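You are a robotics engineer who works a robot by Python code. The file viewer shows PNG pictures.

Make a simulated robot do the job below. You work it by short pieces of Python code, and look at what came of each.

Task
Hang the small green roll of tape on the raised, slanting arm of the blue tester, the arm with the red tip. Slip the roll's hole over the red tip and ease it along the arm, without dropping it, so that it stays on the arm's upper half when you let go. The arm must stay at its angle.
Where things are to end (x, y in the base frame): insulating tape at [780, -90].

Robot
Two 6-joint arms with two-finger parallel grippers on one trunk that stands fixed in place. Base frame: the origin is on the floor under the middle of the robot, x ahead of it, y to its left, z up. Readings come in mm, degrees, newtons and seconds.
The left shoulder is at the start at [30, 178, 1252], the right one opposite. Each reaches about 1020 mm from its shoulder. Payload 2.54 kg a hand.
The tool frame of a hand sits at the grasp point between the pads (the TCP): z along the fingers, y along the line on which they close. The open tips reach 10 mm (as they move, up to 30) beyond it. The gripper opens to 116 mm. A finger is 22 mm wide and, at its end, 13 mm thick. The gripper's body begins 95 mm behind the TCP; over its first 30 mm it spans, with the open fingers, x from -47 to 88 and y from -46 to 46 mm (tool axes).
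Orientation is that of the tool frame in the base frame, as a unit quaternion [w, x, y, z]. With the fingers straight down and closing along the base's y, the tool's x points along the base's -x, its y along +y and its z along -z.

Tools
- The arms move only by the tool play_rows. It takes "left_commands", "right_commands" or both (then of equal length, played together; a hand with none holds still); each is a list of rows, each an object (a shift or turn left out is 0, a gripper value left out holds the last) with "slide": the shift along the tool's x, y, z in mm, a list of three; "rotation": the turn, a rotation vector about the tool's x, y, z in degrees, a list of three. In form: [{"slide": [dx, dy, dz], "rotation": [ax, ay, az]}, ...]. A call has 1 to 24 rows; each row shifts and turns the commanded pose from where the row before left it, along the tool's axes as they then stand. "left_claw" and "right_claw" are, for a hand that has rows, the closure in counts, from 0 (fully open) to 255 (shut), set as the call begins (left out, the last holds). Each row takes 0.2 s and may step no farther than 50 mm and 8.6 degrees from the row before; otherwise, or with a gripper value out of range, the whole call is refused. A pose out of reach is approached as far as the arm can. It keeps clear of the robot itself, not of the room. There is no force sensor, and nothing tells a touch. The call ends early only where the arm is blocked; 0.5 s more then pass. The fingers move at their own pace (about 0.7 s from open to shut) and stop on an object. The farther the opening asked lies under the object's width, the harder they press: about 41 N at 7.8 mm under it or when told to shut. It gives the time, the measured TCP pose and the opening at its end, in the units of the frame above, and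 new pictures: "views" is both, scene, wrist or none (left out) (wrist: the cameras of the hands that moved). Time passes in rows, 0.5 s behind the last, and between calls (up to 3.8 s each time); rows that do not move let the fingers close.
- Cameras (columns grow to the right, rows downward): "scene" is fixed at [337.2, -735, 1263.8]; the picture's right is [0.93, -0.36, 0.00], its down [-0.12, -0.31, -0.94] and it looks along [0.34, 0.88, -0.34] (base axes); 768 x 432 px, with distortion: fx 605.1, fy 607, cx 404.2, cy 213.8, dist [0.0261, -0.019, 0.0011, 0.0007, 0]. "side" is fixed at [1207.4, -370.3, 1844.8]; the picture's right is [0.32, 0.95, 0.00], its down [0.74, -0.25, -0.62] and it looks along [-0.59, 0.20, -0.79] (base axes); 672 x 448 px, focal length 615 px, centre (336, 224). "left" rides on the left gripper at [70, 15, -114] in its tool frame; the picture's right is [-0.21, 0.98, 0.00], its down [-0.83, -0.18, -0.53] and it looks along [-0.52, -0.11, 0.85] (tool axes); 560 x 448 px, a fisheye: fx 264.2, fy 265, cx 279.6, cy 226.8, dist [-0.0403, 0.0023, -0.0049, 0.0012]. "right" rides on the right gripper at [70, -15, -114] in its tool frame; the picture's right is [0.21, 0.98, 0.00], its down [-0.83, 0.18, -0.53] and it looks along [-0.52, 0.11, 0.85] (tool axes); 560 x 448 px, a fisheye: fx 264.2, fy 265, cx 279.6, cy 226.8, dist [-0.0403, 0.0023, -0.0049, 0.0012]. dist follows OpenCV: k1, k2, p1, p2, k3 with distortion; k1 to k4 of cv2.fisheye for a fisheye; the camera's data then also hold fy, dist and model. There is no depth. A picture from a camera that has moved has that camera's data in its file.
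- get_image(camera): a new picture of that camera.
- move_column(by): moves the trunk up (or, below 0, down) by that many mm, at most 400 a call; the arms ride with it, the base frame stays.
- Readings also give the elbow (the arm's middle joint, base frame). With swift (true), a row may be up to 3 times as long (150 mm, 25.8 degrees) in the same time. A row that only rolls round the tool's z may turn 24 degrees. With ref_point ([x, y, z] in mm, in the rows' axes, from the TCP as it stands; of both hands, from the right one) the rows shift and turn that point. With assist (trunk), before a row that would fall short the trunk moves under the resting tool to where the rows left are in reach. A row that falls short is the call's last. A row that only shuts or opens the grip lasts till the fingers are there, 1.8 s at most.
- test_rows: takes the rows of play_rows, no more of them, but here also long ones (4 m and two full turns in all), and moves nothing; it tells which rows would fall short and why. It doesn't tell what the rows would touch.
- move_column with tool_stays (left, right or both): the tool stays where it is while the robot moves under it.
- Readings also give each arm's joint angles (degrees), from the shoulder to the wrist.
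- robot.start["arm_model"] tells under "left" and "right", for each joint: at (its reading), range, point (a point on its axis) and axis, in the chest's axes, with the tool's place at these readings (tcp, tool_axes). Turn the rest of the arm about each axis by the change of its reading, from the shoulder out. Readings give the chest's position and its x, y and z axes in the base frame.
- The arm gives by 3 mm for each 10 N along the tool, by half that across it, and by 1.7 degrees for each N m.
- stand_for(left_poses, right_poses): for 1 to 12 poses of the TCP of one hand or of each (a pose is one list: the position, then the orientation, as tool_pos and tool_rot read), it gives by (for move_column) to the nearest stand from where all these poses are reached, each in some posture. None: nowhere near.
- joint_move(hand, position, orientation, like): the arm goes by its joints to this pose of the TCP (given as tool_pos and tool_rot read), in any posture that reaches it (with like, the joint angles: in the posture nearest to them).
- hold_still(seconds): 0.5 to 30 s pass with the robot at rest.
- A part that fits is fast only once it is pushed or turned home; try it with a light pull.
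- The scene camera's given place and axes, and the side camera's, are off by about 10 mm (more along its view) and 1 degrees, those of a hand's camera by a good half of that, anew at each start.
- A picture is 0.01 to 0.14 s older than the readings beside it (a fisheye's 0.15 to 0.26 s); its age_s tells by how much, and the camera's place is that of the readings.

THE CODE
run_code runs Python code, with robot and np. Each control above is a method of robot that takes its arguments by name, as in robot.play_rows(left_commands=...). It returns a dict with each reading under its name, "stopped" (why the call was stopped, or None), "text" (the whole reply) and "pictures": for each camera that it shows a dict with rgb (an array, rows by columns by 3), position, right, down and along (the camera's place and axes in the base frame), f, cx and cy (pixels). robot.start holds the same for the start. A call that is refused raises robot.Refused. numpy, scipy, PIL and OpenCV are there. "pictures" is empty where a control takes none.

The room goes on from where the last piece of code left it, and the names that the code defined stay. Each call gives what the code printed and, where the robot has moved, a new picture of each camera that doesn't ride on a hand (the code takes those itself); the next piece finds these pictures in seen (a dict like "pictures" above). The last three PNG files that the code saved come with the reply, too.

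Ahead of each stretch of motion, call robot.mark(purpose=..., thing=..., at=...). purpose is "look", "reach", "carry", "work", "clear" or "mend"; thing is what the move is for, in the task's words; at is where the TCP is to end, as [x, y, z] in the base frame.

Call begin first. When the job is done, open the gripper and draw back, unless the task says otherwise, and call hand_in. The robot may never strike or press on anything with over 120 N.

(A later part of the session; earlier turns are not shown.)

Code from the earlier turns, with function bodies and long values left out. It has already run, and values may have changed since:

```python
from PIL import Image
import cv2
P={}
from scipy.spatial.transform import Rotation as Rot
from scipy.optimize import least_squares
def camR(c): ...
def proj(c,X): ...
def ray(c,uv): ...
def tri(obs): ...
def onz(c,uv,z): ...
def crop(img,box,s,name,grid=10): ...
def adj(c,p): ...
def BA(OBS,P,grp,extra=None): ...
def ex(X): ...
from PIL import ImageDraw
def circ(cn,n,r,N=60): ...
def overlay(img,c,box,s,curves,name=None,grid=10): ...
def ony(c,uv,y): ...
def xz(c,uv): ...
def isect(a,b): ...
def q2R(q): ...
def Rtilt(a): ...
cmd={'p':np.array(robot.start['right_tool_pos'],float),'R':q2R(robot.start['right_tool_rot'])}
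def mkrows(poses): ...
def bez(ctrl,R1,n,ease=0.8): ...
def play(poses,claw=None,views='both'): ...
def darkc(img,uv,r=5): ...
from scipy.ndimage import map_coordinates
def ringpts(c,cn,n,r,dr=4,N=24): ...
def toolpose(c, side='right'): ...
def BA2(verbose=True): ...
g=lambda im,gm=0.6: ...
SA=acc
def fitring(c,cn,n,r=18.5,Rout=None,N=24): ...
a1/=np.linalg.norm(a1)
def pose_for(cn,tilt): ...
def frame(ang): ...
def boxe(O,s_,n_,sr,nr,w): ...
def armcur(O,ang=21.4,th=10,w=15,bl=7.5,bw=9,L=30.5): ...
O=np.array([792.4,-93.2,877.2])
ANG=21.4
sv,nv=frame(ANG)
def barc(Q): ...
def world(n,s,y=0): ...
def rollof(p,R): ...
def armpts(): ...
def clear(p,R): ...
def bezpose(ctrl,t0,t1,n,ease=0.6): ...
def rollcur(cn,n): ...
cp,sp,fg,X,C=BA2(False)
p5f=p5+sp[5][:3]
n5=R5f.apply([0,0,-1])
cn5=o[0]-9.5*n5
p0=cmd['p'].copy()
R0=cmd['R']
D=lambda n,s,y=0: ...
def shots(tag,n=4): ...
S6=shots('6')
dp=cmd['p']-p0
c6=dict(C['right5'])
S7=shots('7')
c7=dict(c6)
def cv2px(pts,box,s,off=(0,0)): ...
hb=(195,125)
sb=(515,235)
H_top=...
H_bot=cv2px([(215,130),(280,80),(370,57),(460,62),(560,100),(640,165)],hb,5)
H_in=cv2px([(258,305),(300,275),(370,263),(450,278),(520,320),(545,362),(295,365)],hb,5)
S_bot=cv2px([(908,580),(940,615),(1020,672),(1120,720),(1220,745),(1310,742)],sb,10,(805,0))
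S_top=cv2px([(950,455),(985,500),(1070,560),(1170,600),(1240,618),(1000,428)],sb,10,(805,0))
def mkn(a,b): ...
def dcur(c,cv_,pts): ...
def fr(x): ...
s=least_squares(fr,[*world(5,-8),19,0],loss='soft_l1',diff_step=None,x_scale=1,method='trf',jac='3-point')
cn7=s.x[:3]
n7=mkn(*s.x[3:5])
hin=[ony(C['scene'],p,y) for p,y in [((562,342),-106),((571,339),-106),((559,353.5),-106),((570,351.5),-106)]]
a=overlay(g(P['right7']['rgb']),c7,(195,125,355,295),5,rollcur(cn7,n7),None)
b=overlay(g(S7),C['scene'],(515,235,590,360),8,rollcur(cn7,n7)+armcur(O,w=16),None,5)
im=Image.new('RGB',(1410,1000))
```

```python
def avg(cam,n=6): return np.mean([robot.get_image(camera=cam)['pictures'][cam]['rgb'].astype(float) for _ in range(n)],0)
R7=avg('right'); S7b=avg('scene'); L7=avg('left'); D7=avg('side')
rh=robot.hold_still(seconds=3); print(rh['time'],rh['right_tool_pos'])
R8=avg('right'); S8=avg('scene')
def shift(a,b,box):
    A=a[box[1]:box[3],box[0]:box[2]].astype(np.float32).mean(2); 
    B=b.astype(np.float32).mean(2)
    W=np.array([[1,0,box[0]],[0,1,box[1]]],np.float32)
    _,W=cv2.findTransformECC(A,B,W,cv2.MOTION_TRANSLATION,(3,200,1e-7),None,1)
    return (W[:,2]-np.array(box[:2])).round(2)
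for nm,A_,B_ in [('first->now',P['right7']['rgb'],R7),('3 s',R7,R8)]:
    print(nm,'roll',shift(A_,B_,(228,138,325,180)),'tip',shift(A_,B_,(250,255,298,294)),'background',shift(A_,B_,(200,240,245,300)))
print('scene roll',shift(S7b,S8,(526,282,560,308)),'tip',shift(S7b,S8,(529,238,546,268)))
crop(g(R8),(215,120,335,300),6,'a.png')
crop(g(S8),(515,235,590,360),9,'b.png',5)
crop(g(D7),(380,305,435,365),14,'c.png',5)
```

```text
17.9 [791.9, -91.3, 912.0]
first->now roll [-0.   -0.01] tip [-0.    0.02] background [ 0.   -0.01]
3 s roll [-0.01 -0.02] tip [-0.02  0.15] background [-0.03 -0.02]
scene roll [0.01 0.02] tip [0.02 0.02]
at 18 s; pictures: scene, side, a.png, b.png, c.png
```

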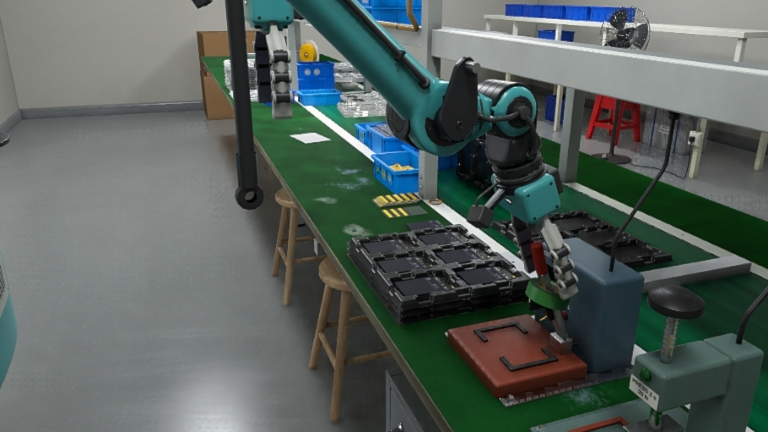

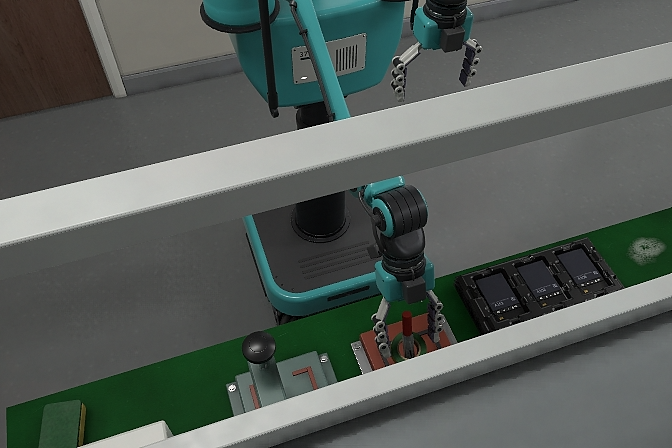

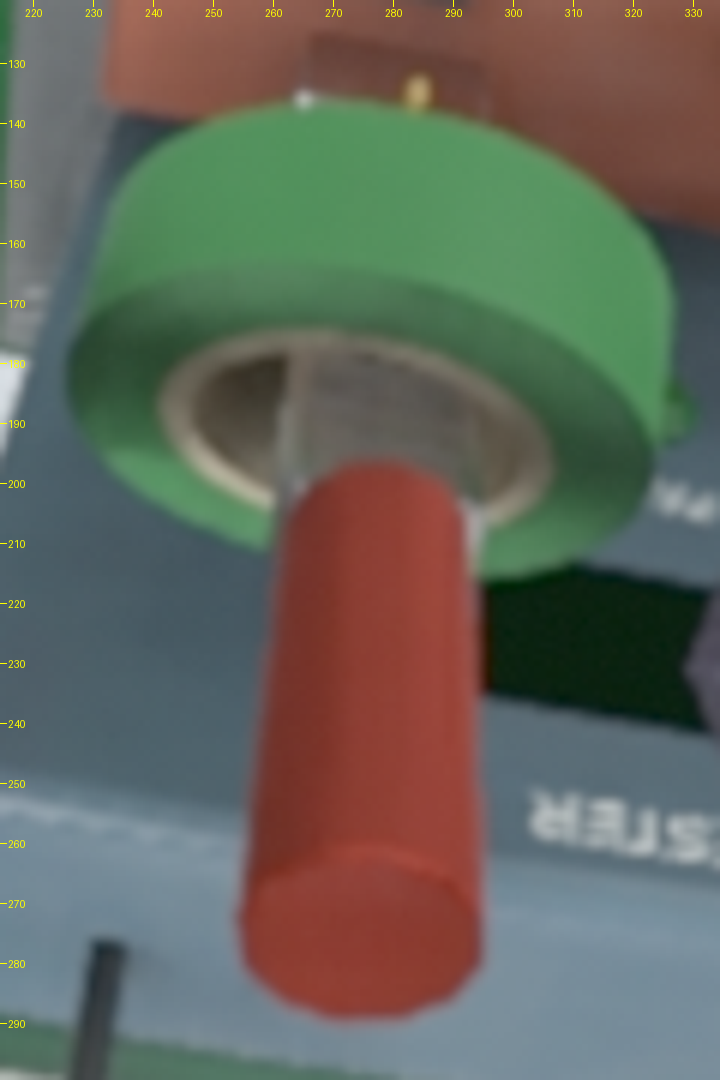

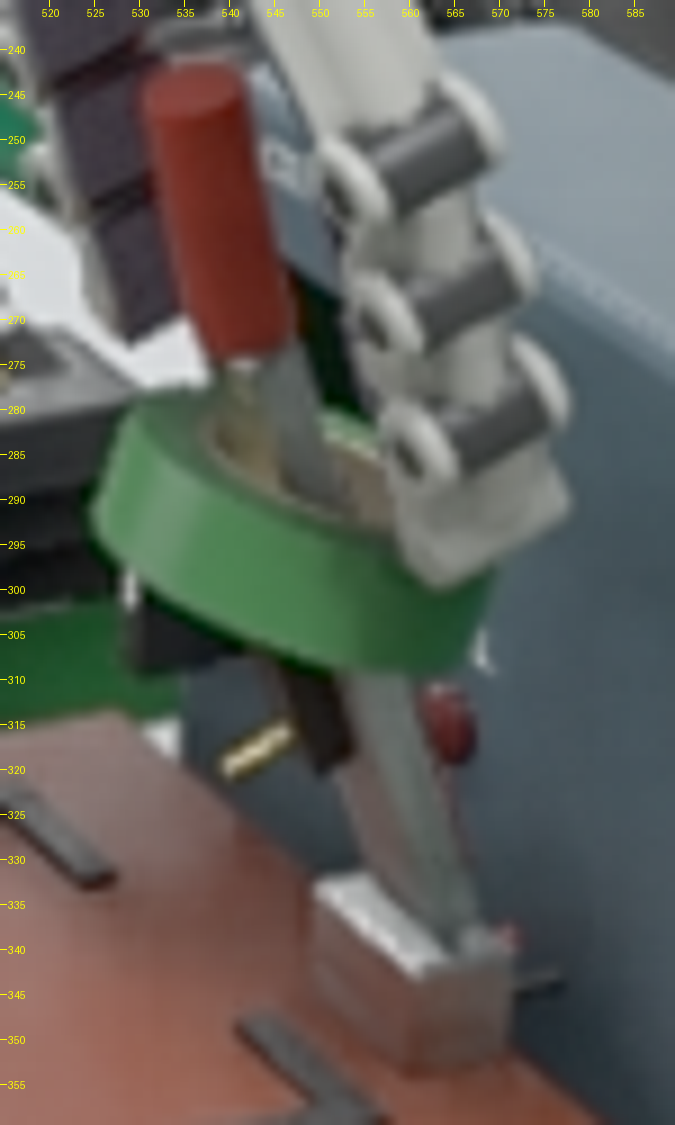

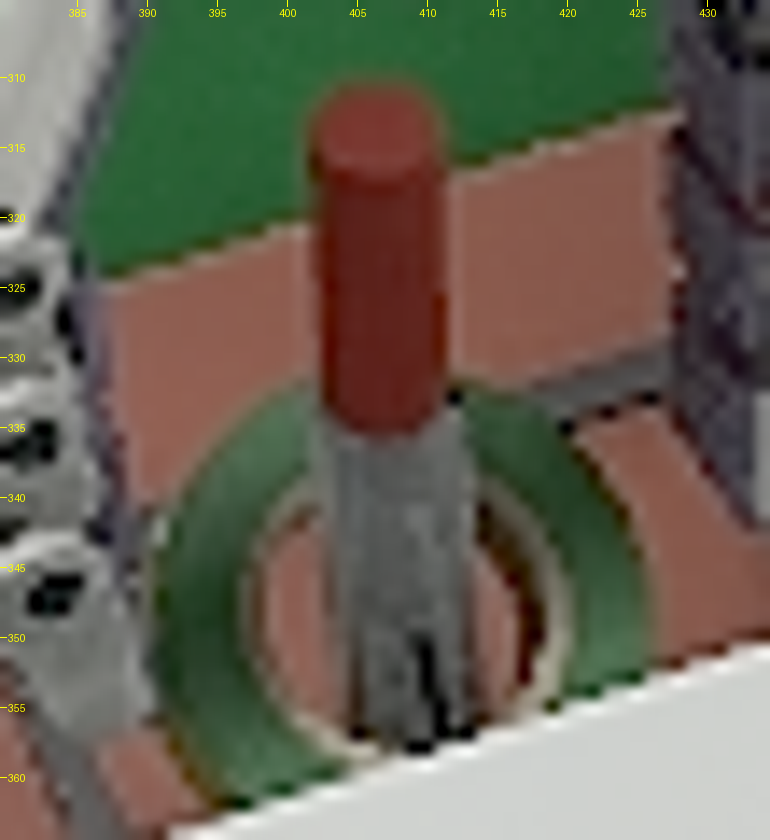

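```python
from scipy.ndimage import gaussian_filter, spline_filter
def edgefit(views,x0,Ro=31.0,Ri=16.75,iters=3,fixy=None):
    x=np.array(x0,float)
    def cpt(x,kind,t):
        cn=x[:3]; n=mkn(*x[3:5]); a=np.cross(n,[0,1,0]);a/=np.linalg.norm(a);b=np.cross(n,a)
        h,r={'to':(x[7]/2,x[5]),'bo':(-x[7]/2,x[5]),'tr':(x[7]/2,x[6])}[kind]
        t=np.radians(np.atleast_1d(t)); return cn+h*n+r*(np.outer(np.cos(t),a)+np.outer(np.sin(t),b))
    for it in range(iters):
        obs=[]
        for c,img,segs,w in views:
            im=(img/255.)**1.0
            for kind,ts in segs:
                for t in ts:
                    u=proj(c,cpt(x,kind,[t-.5,t,t+.5])); tg=u[2]-u[0]; tg/=np.linalg.norm(tg); nn=np.array([-tg[1],tg[0]])
                    d=np.linspace(-2.5,2.5,51); pp=u[1]+d[:,None]*nn
                    v=np.stack([map_coordinates(im[int(pp[:,1].min())-8:int(pp[:,1].max())+9,int(pp[:,0].min())-8:int(pp[:,0].max())+9,k],[pp[:,1]-(int(pp[:,1].min())-8),pp[:,0]-(int(pp[:,0].min())-8)],order=3) for k in range(3)],1)
                    sc=v[:,0] if kind=='tr' else np.linalg.norm(np.gradient(v,axis=0),axis=1)
                    i=np.argmax(sc)
                    if 3<i<47: obs.append((c,kind,t,pp[i],nn,w))
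        def f(x):
            r=[w*(proj(c,cpt(x,k,t))[0]-p)@nn for c,k,t,p,nn,w in obs]
            r+=[(x[5]-31)/0.5,(x[6]-18.55)/0.5,(x[7]-19)/0.5]
            if fixy is not None: r+=[(x[1]-fixy)/0.1]
            return np.array(r)
        s=least_squares(f,x,loss='soft_l1',f_scale=0.5); x=s.x
    return x,s,obs,cpt
# the hand camera's place at this stop, from the still background
bgA=P['right5']['rgb'].astype(float)
print('shift of background 6->7',shift(P['right6']['rgb'],R8,(200,240,245,300)),shift(P['right6']['rgb'],R8,(330,100,400,150)))
x0=[*cn7,15,-2.6,31,18.55,19]
a_=np.cross(n7,[0,1,0]); print('angle 0 points to',a_, 'angle 90 to',np.cross(n7,a_))
segS=[('bo',range(-20,135,5)),('to',range(-85,-45,5))]
segH=[('bo',range(-60,65,5)),('to',list(range(95,150,5))+list(range(-150,-95,5))),('tr',range(-125,126,8))]
for nm,v,fy in [('scene',[(C['scene'],S8,segS,2)],-93.2),('hand',[(c7,R8,segH,1.5)],None),('both',[(C['scene'],S8,segS,2),(c7,R8,segH,1.5)],None)]:
    x,s,obs,cpt=edgefit(v,x0,fixy=fy); print(nm,x.round(1),barc(x[:3]).round(1),'tilt to arm',round(x[3]+ANG,1),len(obs),np.std(s.fun).round(2))
def showobs(img,c,box,s_):
    im=overlay(g(img),c,box,s_,rollcur(x[:3],mkn(*x[3:5])),None,5); d=ImageDraw.Draw(im)
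    for o in obs:
        if o[0] is c:
            q=(o[3]-np.array(box[:2])+.5)*s_; d.ellipse([q[0]-2,q[1]-2,q[0]+2,q[1]+2],fill='yellow')
    return im
im=Image.new('RGB',(1500,720)); im.paste(showobs(R8,c7,(218,128,333,228),7),(0,0)); im.paste(showobs(S8,C['scene'],(518,268,575,325),12),(810,0)); im.save('a.png')
```

```text
shift of background 6->7 [-0.42  0.25] [ 0.61 -0.78]
angle 0 points to [-0.96498389  0.          0.25863756] angle 90 to [-0.01131136 -0.9980873  -0.04220298]
scene [799.4 -93.2 869.1  16.8  -2.1  31.1  18.6  19.1] [  3.5 -10.1  -0. ] tilt to arm 38.2 39 1.17
hand [798.5 -93.6 870.8  15.   -2.5  30.9  18.6  19.2] [ 3.3 -8.1 -0.4] tilt to arm 36.4 78 0.51
both [799.6 -93.5 869.7  15.1  -2.2  31.2  18.7  19.2] [ 3.9 -9.6 -0.3] tilt to arm 36.5 116 0.68
at 18 s; pictures: a.png
```

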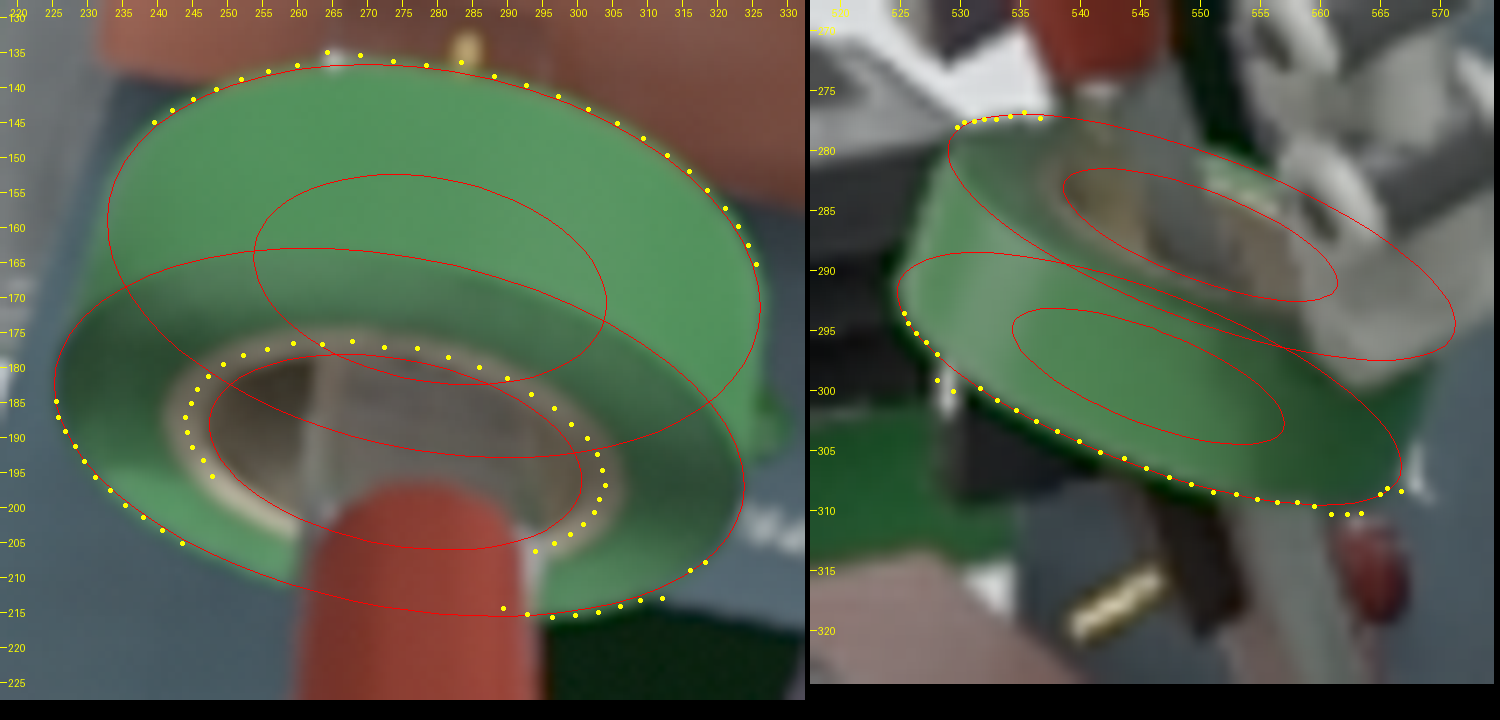

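```python
import time, os
print(os.cpu_count())
from scipy.optimize import nnls
# axes: (n, y, s) of the bar
def geom(pins=True,w=16.5,bl=7.8,bw=9.5):
    E=[]
    for n in(0,10):
        for y in(-w/2,w/2): E.append(((n,y,-90),(n,y,30.5),0))
    for y in(-bw/2,bw/2):
        E.append(((-bl,y,-52),(-bl,y,0),0)); E.append(((-bl,y,0),(0,y,0),0))
    E.append(((-bl,-bw/2,0),(-bl,bw/2,0),0))
    E.append(((5.0,0,31),(8.8,0,66),7.7))
    if pins:
        for s in(-6.3,-45.5): E.append(((-bl,0,s),(-19.3,0,s),1.1))
    out=[]
    for a,b,r in E:
        a=np.array(a,float);b=np.array(b,float);L=np.linalg.norm(b-a); out.append((a,(b-a)/L,L,r,np.linspace(0,L,max(3,int(L/0.6)))))
    return out
RI,RO,HH,RR=16.5,31.,9.5,0.4
def sdf(Q,c,ax,grad=False):
    d=Q-c; h=d@ax; rv=d-h[:,None]*ax; r=np.sqrt((rv*rv).sum(1))+1e-9
    m=(RI+RO)/2; dr=np.abs(r-m)-((RO-RI)/2-RR); dh=np.abs(h)-(HH-RR)
    a=np.maximum(dr,0);b=np.maximum(dh,0); o=np.hypot(a,b)
    phi=o+np.minimum(np.maximum(dr,dh),0)-RR
    if not grad: return phi
    a=np.where(o>0,a/(o+1e-12),dr>dh); b=np.where(o>0,b/(o+1e-12),dr<=dh)
    return phi,(a*np.sign(r-m)/r)[:,None]*rv+(b*np.sign(h))[:,None]*ax
def contacts(G,c,ax,marg):
    Qs=[];rs=[]
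    for a,u,L,r,ts in G:
        ph=sdf(a+ts[:,None]*u,c,ax)-r
        idx=np.where(ph<marg+0.3)[0]
        if len(idx)==0: continue
        for run in np.split(idx,np.where(np.diff(idx)>1)[0]+1):
            i=run[np.argmin(ph[run])]; t=np.clip(ts[i]+np.linspace(-.6,.6,121),0,L)
            tb=t[np.argmin(sdf(a+t[:,None]*u,c,ax))]
            tl=[tb]+([ts[run[1]],ts[run[-2]]] if len(run)>6 else [])
            for tt in tl: Qs.append(a+tt*u); rs.append(r)
    if not Qs: return None
    Q=np.array(Qs); rs=np.array(rs); ph,gr=sdf(Q,c,ax,True)
    return Q-gr*rs[:,None],-gr,ph-rs
GV=-9810*np.array([np.sin(np.radians(ANG)),0,np.cos(np.radians(ANG))])
def sim(G,c,ax,mu,T=0.5,dt=0.001):
    c=np.array(c,float);ax=np.array(ax,float);ax/=np.linalg.norm(ax); v=np.zeros(3);w=np.zeros(3)
    Ia=(RI**2+RO**2)/2; It=Ia/2+(2*HH)**2/12; still=0
    ang=np.arange(8)*np.pi/4
    for k in range(int(T/dt)):
        v=v+GV*dt
        ct=contacts(G,c,ax,0.3+dt*(np.linalg.norm(v)+32*np.linalg.norm(w)))
        if ct is not None:
            Q,N,ph=ct; Wi=np.eye(3)/np.sqrt(It)+np.outer(ax,ax)*(1/np.sqrt(Ia)-1/np.sqrt(It))
            t1=np.cross(N,[0.13,0.9,0.41]);t1/=np.linalg.norm(t1,axis=1)[:,None];t2=np.cross(N,t1)
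            Dv=(N[:,None]+mu*(np.cos(ang)[None,:,None]*t1[:,None]+np.sin(ang)[None,:,None]*t2[:,None])).reshape(-1,3)
            rx=np.cross(np.repeat(Q-c,8,0),Dv); p=np.repeat(np.where(ph>0,ph,0.1*ph),8)
            A=np.hstack([Dv,rx@Wi]); h=(-p/dt-Dv@v-rx@w)/100
            if h.max()>0:
                E=np.vstack([A.T,0.02*np.eye(len(h)),h]); f=np.zeros(len(E));f[-1]=1
                u,_=nnls(E,f,maxiter=2000); r=E@u-f; x=-r[:6]/r[-1]*100
                v=v+x[:3]; w=w+Wi@x[3:]
        c=c+v*dt; ax=ax+np.cross(w,ax)*dt; ax/=np.linalg.norm(ax)
        still=still+1 if np.linalg.norm(v)+20*np.linalg.norm(w-ax*(w@ax))<0.8 else 0
        if still>25 or c[2]<-30: break
    return c.round(1),np.degrees([np.arctan2(ax[0],ax[2]),np.arctan2(ax[1],ax[2])]).round(0),k
axt=lambda th,ph=0:[np.tan(np.radians(th)),np.tan(np.radians(ph)),1]
t0=time.time()
for pins in(True,False):
    G=geom(pins)
    for mu in(0.4,0.6,0.8,1.0,1.2):
        print(pins,mu,'mine',sim(G,(13.6,-.5,10),axt(0),mu),'snug',sim(G,(14.25,0,9.52),axt(0),mu),'centred',sim(G,(5,0,8),axt(0),mu))
print(time.time()-t0)
```

```text
2
True 0.4 mine (array([ 4.9,  0.2, -8.6]), array([40.,  1.]), 138) snug (array([ 5. ,  0.1, -8.7]), array([40.,  0.]), 141) centred (array([ 4.7, -0.7, -8.3]), array([39., -2.]), 166)
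True 0.6 mine (array([ 4.7,  0.6, -8.4]), array([39.,  2.]), 139) snug (array([ 4.9,  0.2, -8.6]), array([40.,  1.]), 151) centred (array([ 4.8, -0.4, -8.5]), array([39., -1.]), 155)
True 0.8 mine (array([ 4.4,  0.2, -8.1]), array([38.,  1.]), 164) snug (array([ 4.4,  0.2, -8. ]), array([38.,  1.]), 158) centred (array([ 5. ,  0. , -8.7]), array([40.,  0.]), 129)
True 1.0 mine (array([ 4.2,  0.4, -7.8]), array([37.,  1.]), 170) snug (array([ 4.2,  0.2, -7.7]), array([37.,  1.]), 170) centred (array([ 4.8, -0. , -8.5]), array([39., -0.]), 136)
True 1.2 mine (array([ 4.2, -0.3, -7.7]), array([37., -1.]), 174) snug (array([ 4.1,  0.2, -7.6]), array([37.,  1.]), 177) centred (array([ 4.8, -0. , -8.5]), array([39., -0.]), 140)
False 0.4 mine (array([ -3. ,   0.2, -30.5]), array([6., 1.]), 156) snug (array([ -2.9,  -0.1, -30.2]), array([ 7., -0.]), 154) centred (array([ -3.3,   0.1, -30.5]), array([-4., -0.]), 95)
False 0.6 mine (array([ -3.2,   0.8, -30.4]), array([5., 4.]), 174) snug (array([ -3.1,   0.5, -30.3]), array([5., 3.]), 166) centred (array([ -3.1,  -0.4, -30.6]), array([-5.,  2.]), 98)
False 0.8 mine (array([ -3.2,   0.6, -30.2]), array([5., 3.]), 182) snug (array([ -3.4,   0.8, -30.5]), array([4., 5.]), 180) centred (array([ -2.3,  -0.3, -30.2]), array([-9.,  2.]), 101)
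False 1.0 mine (array([ -3. ,   0.8, -30.2]), array([0., 7.]), 198) snug (array([ -3.4,   0.9, -30.1]), array([3., 5.]), 198) centred (array([ -1.2,  -1. , -30.2]), array([-14.,   5.]), 106)
False 1.2 mine (array([ -3.2,   0.5, -30.4]), array([4., 2.]), 200) snug (array([ -3. ,   0.7, -30. ]), array([-0.,  7.]), 206) centred (array([  0.8,  -1.4, -30.2]), array([-23.,   6.]), 115)
6.780264139175415
at 18 s; pictures: none, as the robot has not moved
```

```python
G=geom(True); rng=np.random.default_rng(0)
def free(c,ax):
    ax=np.array(ax,float);ax/=np.linalg.norm(ax)
    return min((sdf(a+ts[:,None]*u,np.array(c,float),ax)-r).min() for a,u,L,r,ts in G)
t0=time.time()
for mu in(0.5,0.8,1.0):
    print('mu',mu)
    for th in(20,24,28,32):
        a=np.radians(th); n_c=10-14.3*np.cos(a)+9.5*np.sin(a)+0.1; s_c=-5.2-16.5*np.sin(a)+9.5*np.cos(a)+0.2
        print(' wedge',th,round(free((n_c,0,s_c),axt(th)),2),sim(G,(n_c,0,s_c),axt(th),mu),sim(G,(n_c+.7,0.4,s_c+.5),axt(th),mu))
    print(' near side down',sim(G,(5,0,23.4),axt(-38.5),mu))
    for s0 in(15,30,45,60): print(' let go at',s0,sim(G,(5+max(0,s0-30)*.11,0,s0),axt(6),mu),sim(G,(5+max(0,s0-30)*.11,0,s0),axt(21),mu))
    res=[]
    while len(res)<45:
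        c=(rng.uniform(-5,15),rng.uniform(-8,8),rng.uniform(0,35)); ax=axt(rng.uniform(-40,35),rng.uniform(-30,30))
        if free(c,ax)>0: res.append(sim(G,c,ax,mu,T=0.4))
    print(' random',sorted([float(r[0][2]) for r in res]))
    print([r for r in res if r[0][2]>-3])
print(time.time()-t0)
```

```text
mu 0.5
 wedge 20 0.24 (array([ 0.4,  0.2, -3. ]), array([23.,  1.]), 131) (array([ 3.2,  1.4, -6.7]), array([34.,  5.]), 214)
 wedge 24 0.2 (array([ 1.4,  0.2, -4.3]), array([27.,  1.]), 119) (array([ 3.5,  1.1, -7. ]), array([35.,  4.]), 184)
 wedge 28 0.22 (array([ 2.3,  0.1, -5.5]), array([30.,  0.]), 101) (array([ 4.1,  1. , -7.7]), array([37.,  4.]), 160)
 wedge 32 0.24 (array([ 3.3,  0.1, -6.7]), array([34.,  0.]), 89) (array([ 4.6,  0.8, -8.3]), array([39.,  3.]), 103)
 near side down (array([ 4.3, -1.3, -7.9]), array([37., -5.]), 200)
 let go at 15 (array([ 4.6, -0.7, -8.3]), array([39., -3.]), 177) (array([ 3.8,  1.7, -7.4]), array([36.,  6.]), 290)
 let go at 30 (array([ -3.7,  -0.2, -30.4]), array([-2.,  2.]), 171) (array([ -3.8,  -0.1, -30.1]), array([-1.,  1.]), 185)
 let go at 45 (array([ 4.9, -0.3, -8.6]), array([40., -1.]), 231) (array([ 4.4, -1.1, -8.1]), array([38., -4.]), 227)
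 let go at 60 (array([ 5. ,  0.1, -8.7]), array([40.,  0.]), 206) (array([ 5. , -0. , -8.7]), array([40., -0.]), 211)
 random [-30.3, -8.7, -8.7, -8.4, -8.4, -8.4, -8.3, -8.2, -8.2, -8.1, -8.1, -8.1, -8.0, -7.9, -7.6, -7.6, -7.5, -7.4, -7.4, -7.3, -7.3, -7.2, -7.0, -7.0, -7.0, -6.9, -6.6, -6.6, -6.5, -6.4, -6.2, -6.2, -6.1, -5.9, -5.3, -4.9, -3.9, -0.8, -0.8, -0.3, -0.2, -0.2, -0.2, 0.3, 0.3]
[(array([-1.8, -0.2, -0.3]), array([13., -1.]), 150), (array([-1.9, -1.5, -0.2]), array([13., -7.]), 179), (array([-2.5, -1.6,  0.3]), array([10., -8.]), 139), (array([-2.5,  1.5,  0.3]), array([10.,  8.]), 100), (array([-1.3, -0.1, -0.8]), array([16., -0.]), 162), (array([-1.9,  0.4, -0.2]), array([13.,  2.]), 141), (array([-1.3, -0.4, -0.8]), array([16., -2.]), 159), (array([-1.9,  0.1, -0.2]), array([13.,  1.]), 109)]
mu 0.8
 wedge 20 0.24 (array([-0.1,  0. , -2.2]), array([21.,  0.]), 52) (array([ 0.8,  0.7, -3.5]), array([24.,  3.]), 86)
 wedge 24 0.2 (array([ 0.8,  0. , -3.6]), array([25.,  0.]), 50) (array([ 1.7,  0.6, -4.8]), array([28.,  2.]), 84)
 wedge 28 0.22 (array([ 1.9,  0. , -4.9]), array([29.,  0.]), 50) (array([ 2.7,  0.6, -6. ]), array([32.,  2.]), 78)
 wedge 32 0.24 (array([ 2.9,  0. , -6.2]), array([33.,  0.]), 49) (array([ 3.7,  0.6, -7.2]), array([35.,  2.]), 77)
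 near side down (array([ 3.6, -1.4, -7.2]), array([35., -5.]), 242)
 let go at 15 (array([ 4.9, -0.1, -8.6]), array([40., -0.]), 150) (array([ 0.9,  0.7, -3.7]), array([25.,  3.]), 145)
 let go at 30 (array([ -2.2,  -0.7, -30.4]), array([-10.,   4.]), 262) (array([ -3.2,  -0.7, -30.3]), array([-4.,  4.]), 258)
 let go at 45 (array([ 4.9,  0.2, -8.6]), array([40.,  1.]), 215) (array([ 4.4,  1.1, -8.1]), array([38.,  4.]), 219)
 let go at 60 (array([ 4.9,  0.1, -8.6]), array([40.,  0.]), 229) (array([ 4.7,  0.5, -8.4]), array([39.,  2.]), 232)
 random [-30.2, -8.1, -8.0, -7.9, -7.8, -7.8, -7.7, -7.7, -7.6, -7.6, -7.6, -7.5, -7.4, -7.3, -7.2, -7.2, -7.0, -7.0, -6.9, -6.8, -6.6, -6.6, -6.4, -6.2, -6.1, -5.8, -5.8, -5.7, -5.5, -5.5, -5.4, -5.3, -5.3, -5.2, -5.1, -5.1, -4.9, -4.8, -4.6, -4.6, -3.5, -0.5, -0.4, -0.0, 0.3]
[(array([-2.1, -0.3, -0. ]), array([12., -1.]), 229), (array([-2.5,  1.7,  0.3]), array([10.,  8.]), 204), (array([-1.8, -2.8, -0.4]), array([ 13., -14.]), 185), (array([-1.6,  0.6, -0.5]), array([14.,  3.]), 134)]
mu 1.0
 wedge 20 0.24 (array([-0.2, -0. , -2.2]), array([21., -0.]), 52) (array([ 0.6,  0.6, -3.3]), array([24.,  2.]), 109)
 wedge 24 0.2 (array([ 0.8, -0. , -3.5]), array([25., -0.]), 49) (array([ 1.5,  0.5, -4.5]), array([27.,  2.]), 103)
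 wedge 28 0.22 (array([ 1.8, -0. , -4.9]), array([28., -0.]), 48) (array([ 2.5,  0.5, -5.7]), array([31.,  2.]), 96)
 wedge 32 0.24 (array([ 2.9, -0. , -6.2]), array([32., -0.]), 47) (array([ 3.5,  0.5, -6.9]), array([35.,  2.]), 107)
 near side down (array([ 4.1, -1.1, -7.8]), array([37., -4.]), 213)
 let go at 15 (array([ 4.7,  0.5, -8.4]), array([39.,  2.]), 153) (array([ 0.3,  0.5, -2.8]), array([22.,  2.]), 130)
 let go at 30 (array([-3.9,  0.1, -5.7]), array([0., 4.]), 279) (array([-3.9,  0.2, -6.6]), array([-1., -4.]), 408)
 let go at 45 (array([ 4.4, -0.9, -8. ]), array([38., -3.]), 265) (array([ 3.7, -1.7, -7.3]), array([36., -6.]), 276)
 let go at 60 (array([ 4.4,  0.2, -8. ]), array([38.,  1.]), 369) (array([ 4.8,  0.1, -8.5]), array([39.,  0.]), 299)
 random [-8.6, -8.6, -8.5, -8.5, -8.4, -8.4, -8.4, -8.3, -8.2, -8.2, -8.1, -8.0, -8.0, -8.0, -8.0, -7.6, -7.5, -7.2, -7.1, -6.8, -6.3, -6.2, -5.9, -5.8, -5.7, -5.7, -5.7, -5.6, -5.4, -5.3, -5.1, -5.0, -4.8, -4.5, -4.2, -4.2, -4.1, -4.0, -3.9, -3.8, -3.0, -2.3, -0.9, -0.5, 15.8]
[(array([-1.6,  1.7, -0.5]), array([14.,  8.]), 263), (array([ 1.3, -1.3, 15.8]), array([-20.,  17.]), 399), (array([-0.1, -0.7, -2.3]), array([21., -3.]), 399), (array([-1.2,  0.4, -0.9]), array([16.,  2.]), 191)]
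44.985724449157715
at 18 s; pictures: none, as the robot has not moved
```

```python
S=C['scene']
print('bar end',[barc(ony(S,p,-101.5)).round(1) for p in [(567.5,336),(565,340)]],'tip',barc(X['tip']).round(1))
ds=shift(SA,S8,(529,246,541,268)); dp2=shift(SA,S8,(537,313,549,323)); print('shift red',ds,'pin2',dp2)
def geom2(tipn=-20.3,flat=False):
    G=geom(False)
    for s in(-6.3,-45.5):
        if flat:
            for dy,dz in((0,.9),(.8,.4),(-.8,.4)):
                a=np.array([-7.8,dy,s+dz]);L=-tipn-7.8-.2; G.append((a,np.array([-1.,0,0]),L,.2,np.linspace(0,L,22)))
        else:
            a=np.array([-7.8,0,s]);L=-tipn-7.8-1.1; G.append((a,np.array([-1.,0,0]),L,1.1,np.linspace(0,L,22)))
    return G
t0=time.time()
for tipn,flat in[(-20.3,False),(-19,False),(-19,True),(-18,True)]:
    G=geom2(tipn,flat)
    for mu in(0.5,0.9):
        for th in(19,22,25):
            a=np.radians(th); n_c=10-14.3*np.cos(a)+9.5*np.sin(a); s_c=-5.2-16.5*np.sin(a)+9.5*np.cos(a)
            print(tipn,flat,mu,th,[float(sim(G,(n_c+dn,dy,s_c+ds_),axt(th),mu,T=.35)[0][2]) for dn,dy,ds_ in[(0,0,0),(.1,0,.8),(.6,.4,.1),(.6,.4,.8),(1.2,0,.3)]])
print(time.time()-t0)
```

```text
bar end [array([ 10.9, -91.6,  -8.3]), array([  5.2, -95.8,  -8.3])] tip [10.1 73.9  0.1]
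shift red [-3.51  0.32] pin2 [-0.25  0.25]
-20.3 False 0.5 19 [-1.9, -1.9, -5.8, -6.4, -6.9]
-20.3 False 0.5 22 [-3.2, -3.6, -6.2, -6.4, -7.3]
-20.3 False 0.5 25 [-4.2, -4.3, -6.8, -6.8, -7.7]
-20.3 False 0.9 19 [-1.8, -1.7, -3.1, -2.5, -4.5]
-20.3 False 0.9 22 [-2.8, -2.7, -3.9, -3.4, -5.1]
-20.3 False 0.9 25 [-3.8, -3.7, -4.8, -4.4, -5.9]
-19 False 0.5 19 [-30.1, -30.1, -30.1, -30.0, -3.0]
-19 False 0.5 22 [-3.1, -3.0, -3.6, -3.4, -6.8]
-19 False 0.5 25 [-3.8, -3.8, -6.8, -6.8, -7.6]
-19 False 0.9 19 [-30.2, -30.0, -30.2, -30.1, -3.1]
-19 False 0.9 22 [-3.1, -3.0, -3.6, -3.4, -5.1]
-19 False 0.9 25 [-3.8, -3.7, -4.8, -4.4, -5.9]
-19 True 0.5 19 [-30.1, -30.2, -2.7, -2.3, -6.9]
-19 True 0.5 22 [-3.1, -3.1, -6.2, -6.4, -7.3]
-19 True 0.5 25 [-4.2, -4.3, -6.8, -6.8, -7.6]
-19 True 0.9 19 [-30.1, -30.2, -2.7, -2.4, -4.5]
-19 True 0.9 22 [-2.8, -2.7, -3.9, -3.4, -5.1]
-19 True 0.9 25 [-3.8, -3.7, -4.8, -4.4, -5.9]
-18 True 0.5 19 [-30.3, -30.2, -30.1, -30.1, -30.0]
-18 True 0.5 22 [-30.1, -30.1, -30.0, -30.2, -3.9]
-18 True 0.5 25 [-3.9, -30.0, -6.8, -6.2, -7.6]
-18 True 0.9 19 [-30.1, -30.2, -30.1, -30.0, -30.1]
-18 True 0.9 22 [-30.1, -30.2, -30.2, -30.1, -5.1]
-18 True 0.9 25 [-3.9, -25.5, -4.8, -4.3, -5.9]
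19.301604509353638
at 18 s; pictures: none, as the robot has not moved
```

```python
PIV=world(5,-91)
def rotarm(Q,d): return PIV+Rot.from_euler('y',-d,degrees=True).apply(np.array(Q)-PIV)
for d in(0,0.4,0.6,0.8,1.0): print(d,(proj(S,rotarm(X['tip'],d))[0]-proj(S,X['tip'])[0]).round(2),proj(c7,rotarm(X['tip'],d))[0].round(1))
def lredge(img,rows,lo,hi):
    out=[]
    for v in rows:
        q=img[v,lo:hi].astype(float); m=q[:,0]-q[:,1]; th=(m.max()+m.min())/2; i=np.where(m>th)[0]
        a=i[0]-(m[i[0]]-th)/(m[i[0]]-m[i[0]-1]); b=i[-1]+(m[i[-1]]-th)/(m[i[-1]]-m[i[-1]+1]); out.append((lo+a,lo+b))
    return np.mean(out,0)
print(lredge(SA,range(248,256),526,550),lredge(S8,range(248,256),526,550),lredge(S6,range(248,256),526,550))
p7=p5f+dp; print('hand',p7,cmd['p'],p7-cmd['p'])
cn7=np.array([799.4,-93.4,870.1])
print('roll in tool',cmd['R'].inv().apply(cn7-p7))
OFF=p7-cmd['p']
tgt=cn7-cmd['R'].apply([-0.5,-0.8,18.5])-OFF; print(tgt,tgt+OFF)
regrip=bez([tgt],cmd['R'],4,0.7)
Rf=Rtilt(ANG+13.5); pf=tgt+np.array([-9,0,4.])
print(robot.test_rows(right_commands=mkrows(regrip+[(pf,Rf),(pf+np.array([-130,0,110.]),Rtilt(25))]))['text'])
```

```text
0 [0. 0.] [272.  279.4]
0.4 [-0.7   0.37] [272.6 277.4]
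0.6 [-1.05  0.55] [272.9 276.3]
0.8 [-1.4   0.74] [273.2 275.2]
1.0 [-1.75  0.92] [273.5 274.1]
[532.57590867 545.20679748] [530.83398539 542.77180724] [532.24611347 543.67882948]
hand [791.24523964 -92.5054798  912.27420607] [793.91493658 -93.69413559 910.70528601] [-2.66969694  1.18865579  1.56892007]
roll in tool [ 7.79585163 -0.8945202  42.24202258]
[794.85394853 -93.78865579 885.57317414] [792.18425158 -92.6        887.1420942 ]
every row is in reach
at 18 s; pictures: scene, side
```

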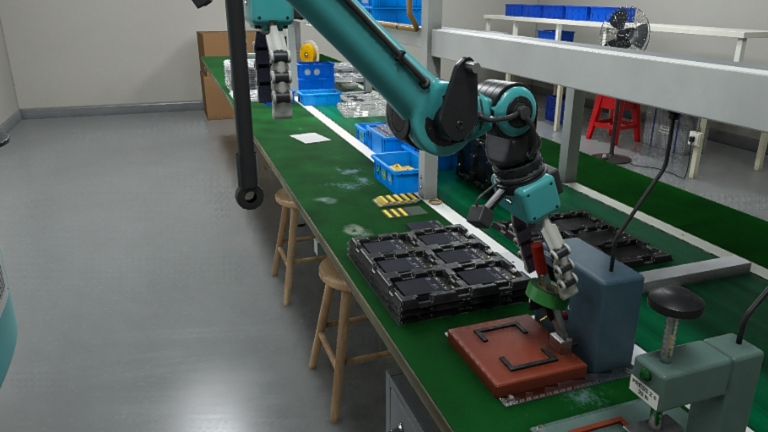

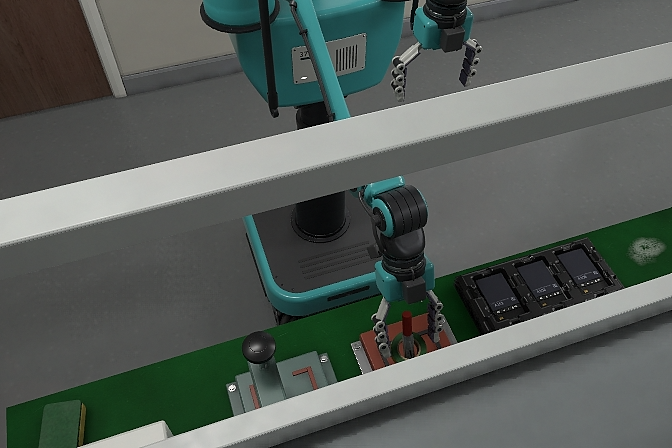

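```python
tgt[1]=-93.1
robot.mark(purpose='mend',thing='small green roll of tape',at=[792,-92.5,887])
r9=play(bez([tgt],cmd['R'],4,0.7))
R9=avg('right',3); S9=avg('scene',3); P['right9']=robot.get_image(camera='right')['pictures']['right']
c9=dict(c7); c9['position']=c7['position']+(cmd['p']-(p7-OFF))+np.array([0,-0.7,0])
n7=mkn(15.3,-2.2)
a=overlay(g(R9),c9,(185,125,365,365),4,rollcur(cn7,n7)+[(circ(rotarm(X['tip'],.8),a1,7.8),'yellow')],None)
b=overlay(g(S9),C['scene'],(515,235,590,331),10,rollcur(cn7,n7),None,5)
im=Image.new('RGB',(1480,960)); im.paste(a,(0,0)); im.paste(b,(725,0)); im.save('a.png')
```

```text
None 19.1 [793.7, -91.8, 887.7] [0.185, 0.0, 0.983, 0.001] 76.1 cmd [794.9 -93.1 885.6] roterr [-0.11  0.08  0.02]
at 19 s; pictures: scene, side, a.png
```

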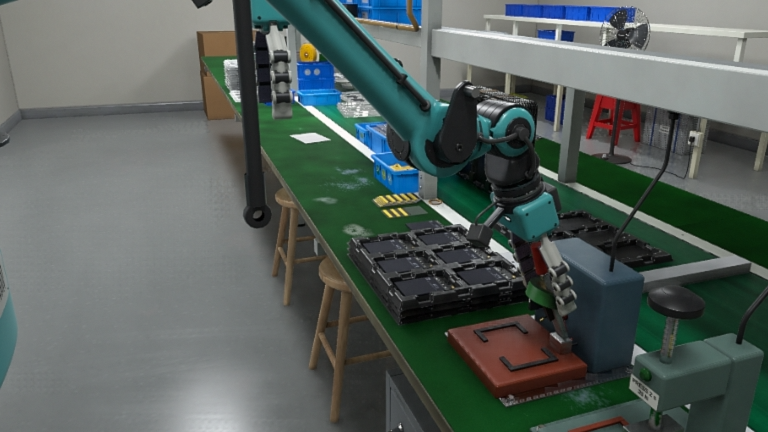

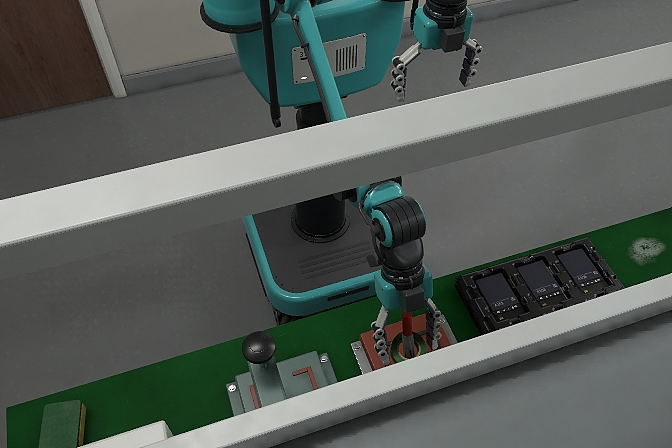

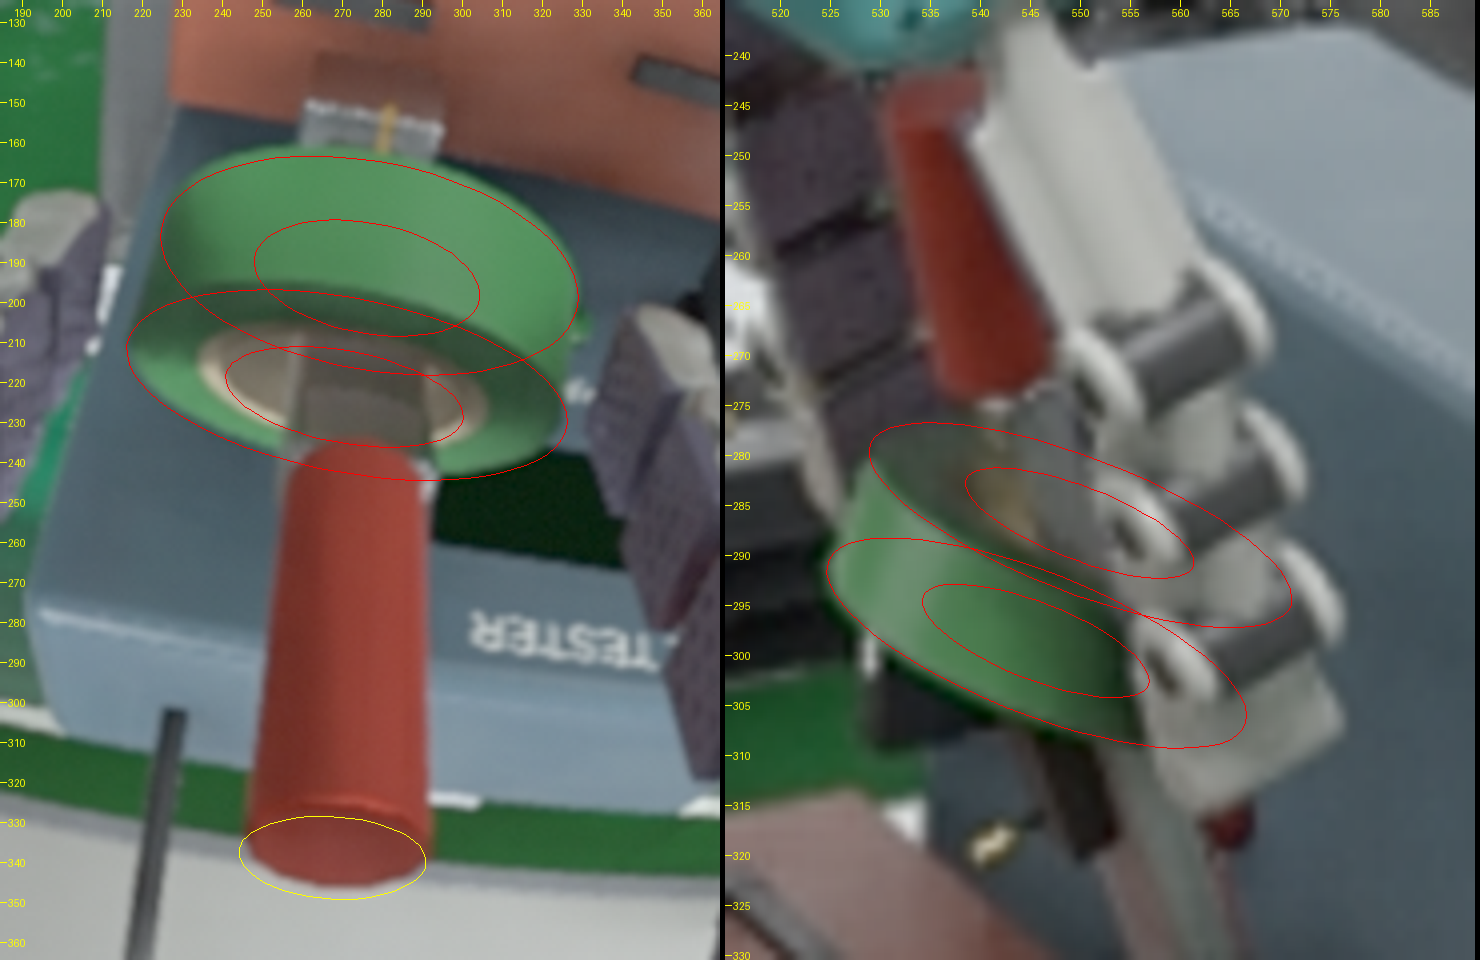

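```python
r10=play([(cmd['p'].copy(),cmd['R'])],claw=140)
R10=avg('right',4); S10=avg('scene',4)
c9['position']=c9['position']+np.array([1.2,-0.3,0.3])
x0=[*cn7,15,-1,31,18.55,19]
segH=[('bo',list(range(-60,-15,5))+list(range(15,60,5))),('to',list(range(110,150,5))+list(range(-150,-110,5))),('tr',range(-120,121,8))]
for nm,im_ in[('open',R9),('closed',R10)]:
    x,s,obs,cpt=edgefit([(c9,im_,segH,1.5)],x0); print(nm,x.round(1),len(obs),np.std(s.fun).round(2))
print('tip',shift(R9,R10,(243,318,298,352)),'bg',shift(R9,R10,(195,270,240,330)),'pin2',shift(R9,R10,(274,146,290,160)))
a=overlay(g(R10),c9,(185,125,365,365),4,rollcur(x[:3],mkn(*x[3:5]))+[(circ(rotarm(X['tip'],.8),a1,7.8),'yellow')],None)
b=overlay(g(S10),C['scene'],(515,235,590,331),10,rollcur(x[:3],mkn(*x[3:5])),None,5)
im=Image.new('RGB',(1480,960)); im.paste(a,(0,0)); im.paste(b,(725,0)); im.save('a.png')
```

```text
None 20.3 [793.5, -91.7, 887.7] [0.187, -0.001, 0.982, 0.0] 59.9 cmd [794.9 -93.1 885.6] roterr [-0.02 -0.16 -0.11]
open [800.8 -94.  868.5  16.6  -2.3  31.   18.   20.5] 56 0.96
closed [800.6 -93.6 870.8  14.9  -2.3  31.   18.5  19.1] 44 0.62
tip [-0.84  4.02] bg [-0.11  0.95] pin2 [0.4  1.39]
at 20 s; pictures: scene, side, a.png
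```

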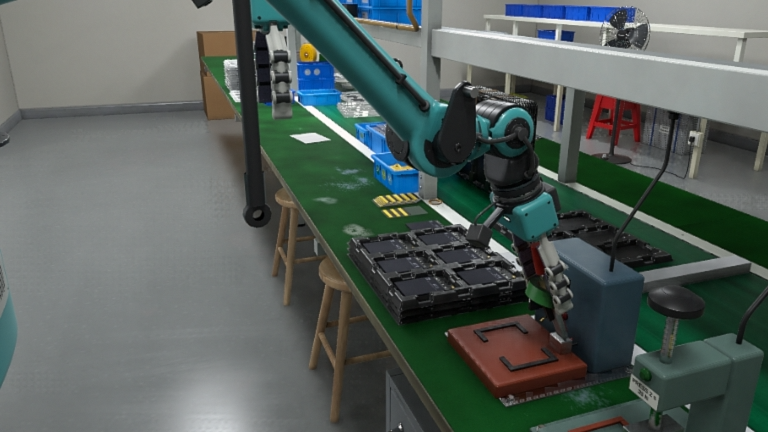

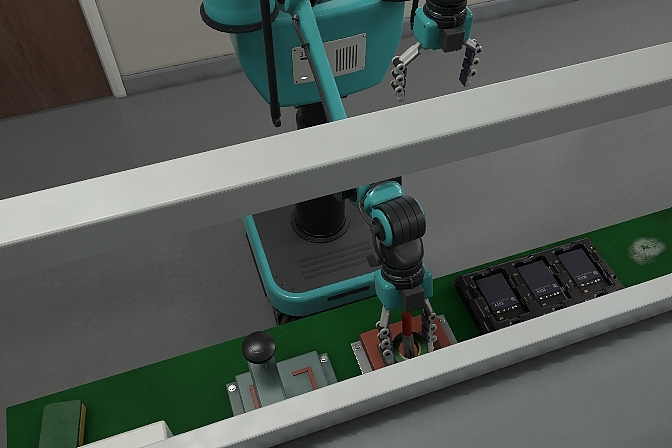

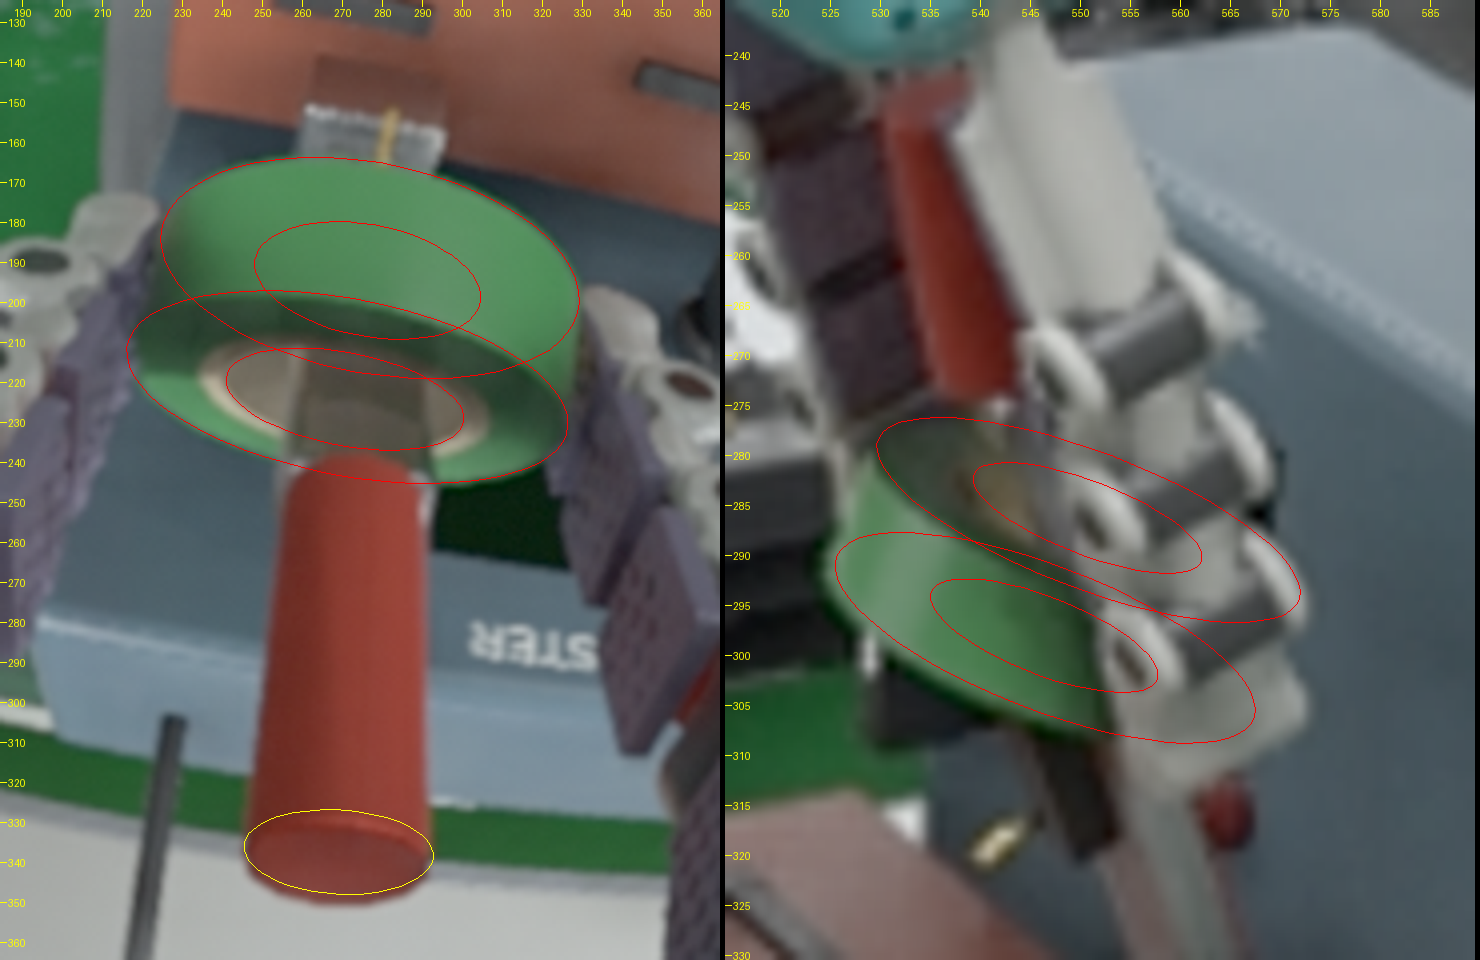

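```python
p9=p7+(c9['position']-c7['position'])
RC2=cmd['R'].inv().apply(np.array([800.6,-93.6,870.5])-p9); print('RC2',RC2)
AX2=cmd['R'].inv().apply(mkn(15.1,-2.3))
sv2,nv2=frame(22.2)
def wedge(th):
    a=np.radians(th); return np.array([10-14.3*np.cos(a)+9.5*np.sin(a),-5.2-16.5*np.sin(a)+9.5*np.cos(a)])
pA=cmd['p'].copy(); RA=cmd['R']; cA=pA+RA.apply(RC2); TH0=37.4
def wpose(th,dn=0,ds=0,dy=0):
    d=wedge(th)-wedge(TH0)+[dn,ds]; R=Rtilt(ANG+TH0-th)
    return cA+d[0]*nv2+d[1]*sv2+np.array([0,dy,0])-R.apply(RC2),R
lev=[wpose(36.3,.1,.5),wpose(33.8,.3,.8),wpose(30.5,.5,.9),wpose(27.2,.5,.8),wpose(24.8,.4,.5),wpose(24,.2,.2)]
for p,R in lev: print(p.round(1))
robot.mark(purpose='mend',thing='small green roll of tape',at=[float(v) for v in (lev[-1][0]+OFF).round(0)])
r11=play(lev)
R11=avg('right',4); S11=avg('scene',6); D11=avg('side',3); P['right11']=robot.get_image(camera='right')['pictures']['right']
dR=cmd['R']*RA.inv(); p11=p9+cmd['p']-pA
c11=dict(c9); c11['position']=p11+dR.apply(c9['position']-p9)
for k in('right','down','along'): c11[k]=dR.apply(c9[k])
cn11=p11+cmd['R'].apply(RC2); n11=cmd['R'].apply(AX2); print(cn11,n11)
a=overlay(g(R11),c11,(185,125,365,425),3,rollcur(cn11,n11)+[(circ(rotarm(X['tip'],.8),a1,7.8),'yellow')],None)
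b=overlay(g(S11),C['scene'],(505,235,590,331),10,rollcur(cn11-[1.2,0,.4],n11)+[(circ(rotarm(X['tip'],.8),a1,7.8),'yellow')],None,5)
im=Image.new('RGB',(1400,960)); im.paste(a,(0,0)); im.paste(b,(545,0)); im.save('a.png')
Image.fromarray(g(R11)).resize((1120,896),Image.LANCZOS).save('b.png')
```

```text
RC2 [-0.53648768 -0.68865579 18.40689442]
[794.  -93.1 886.2]
[792.4 -93.1 886.7]
[790.4 -93.1 887. ]
[788.3 -93.1 887. ]
[786.8 -93.1 886.8]
[786.2 -93.1 886.4]
None 22.0 [784.6, -92.4, 888.1] [0.299, 0.0, 0.954, 0.0] 59.9 cmd [786.2 -93.1 886.4] roterr [ 0. -0.  0.]
[795.68906514 -93.6        873.50985715] [ 0.02964396 -0.03874826  0.99880919]
at 22 s; pictures: scene, side, a.png, b.png
```

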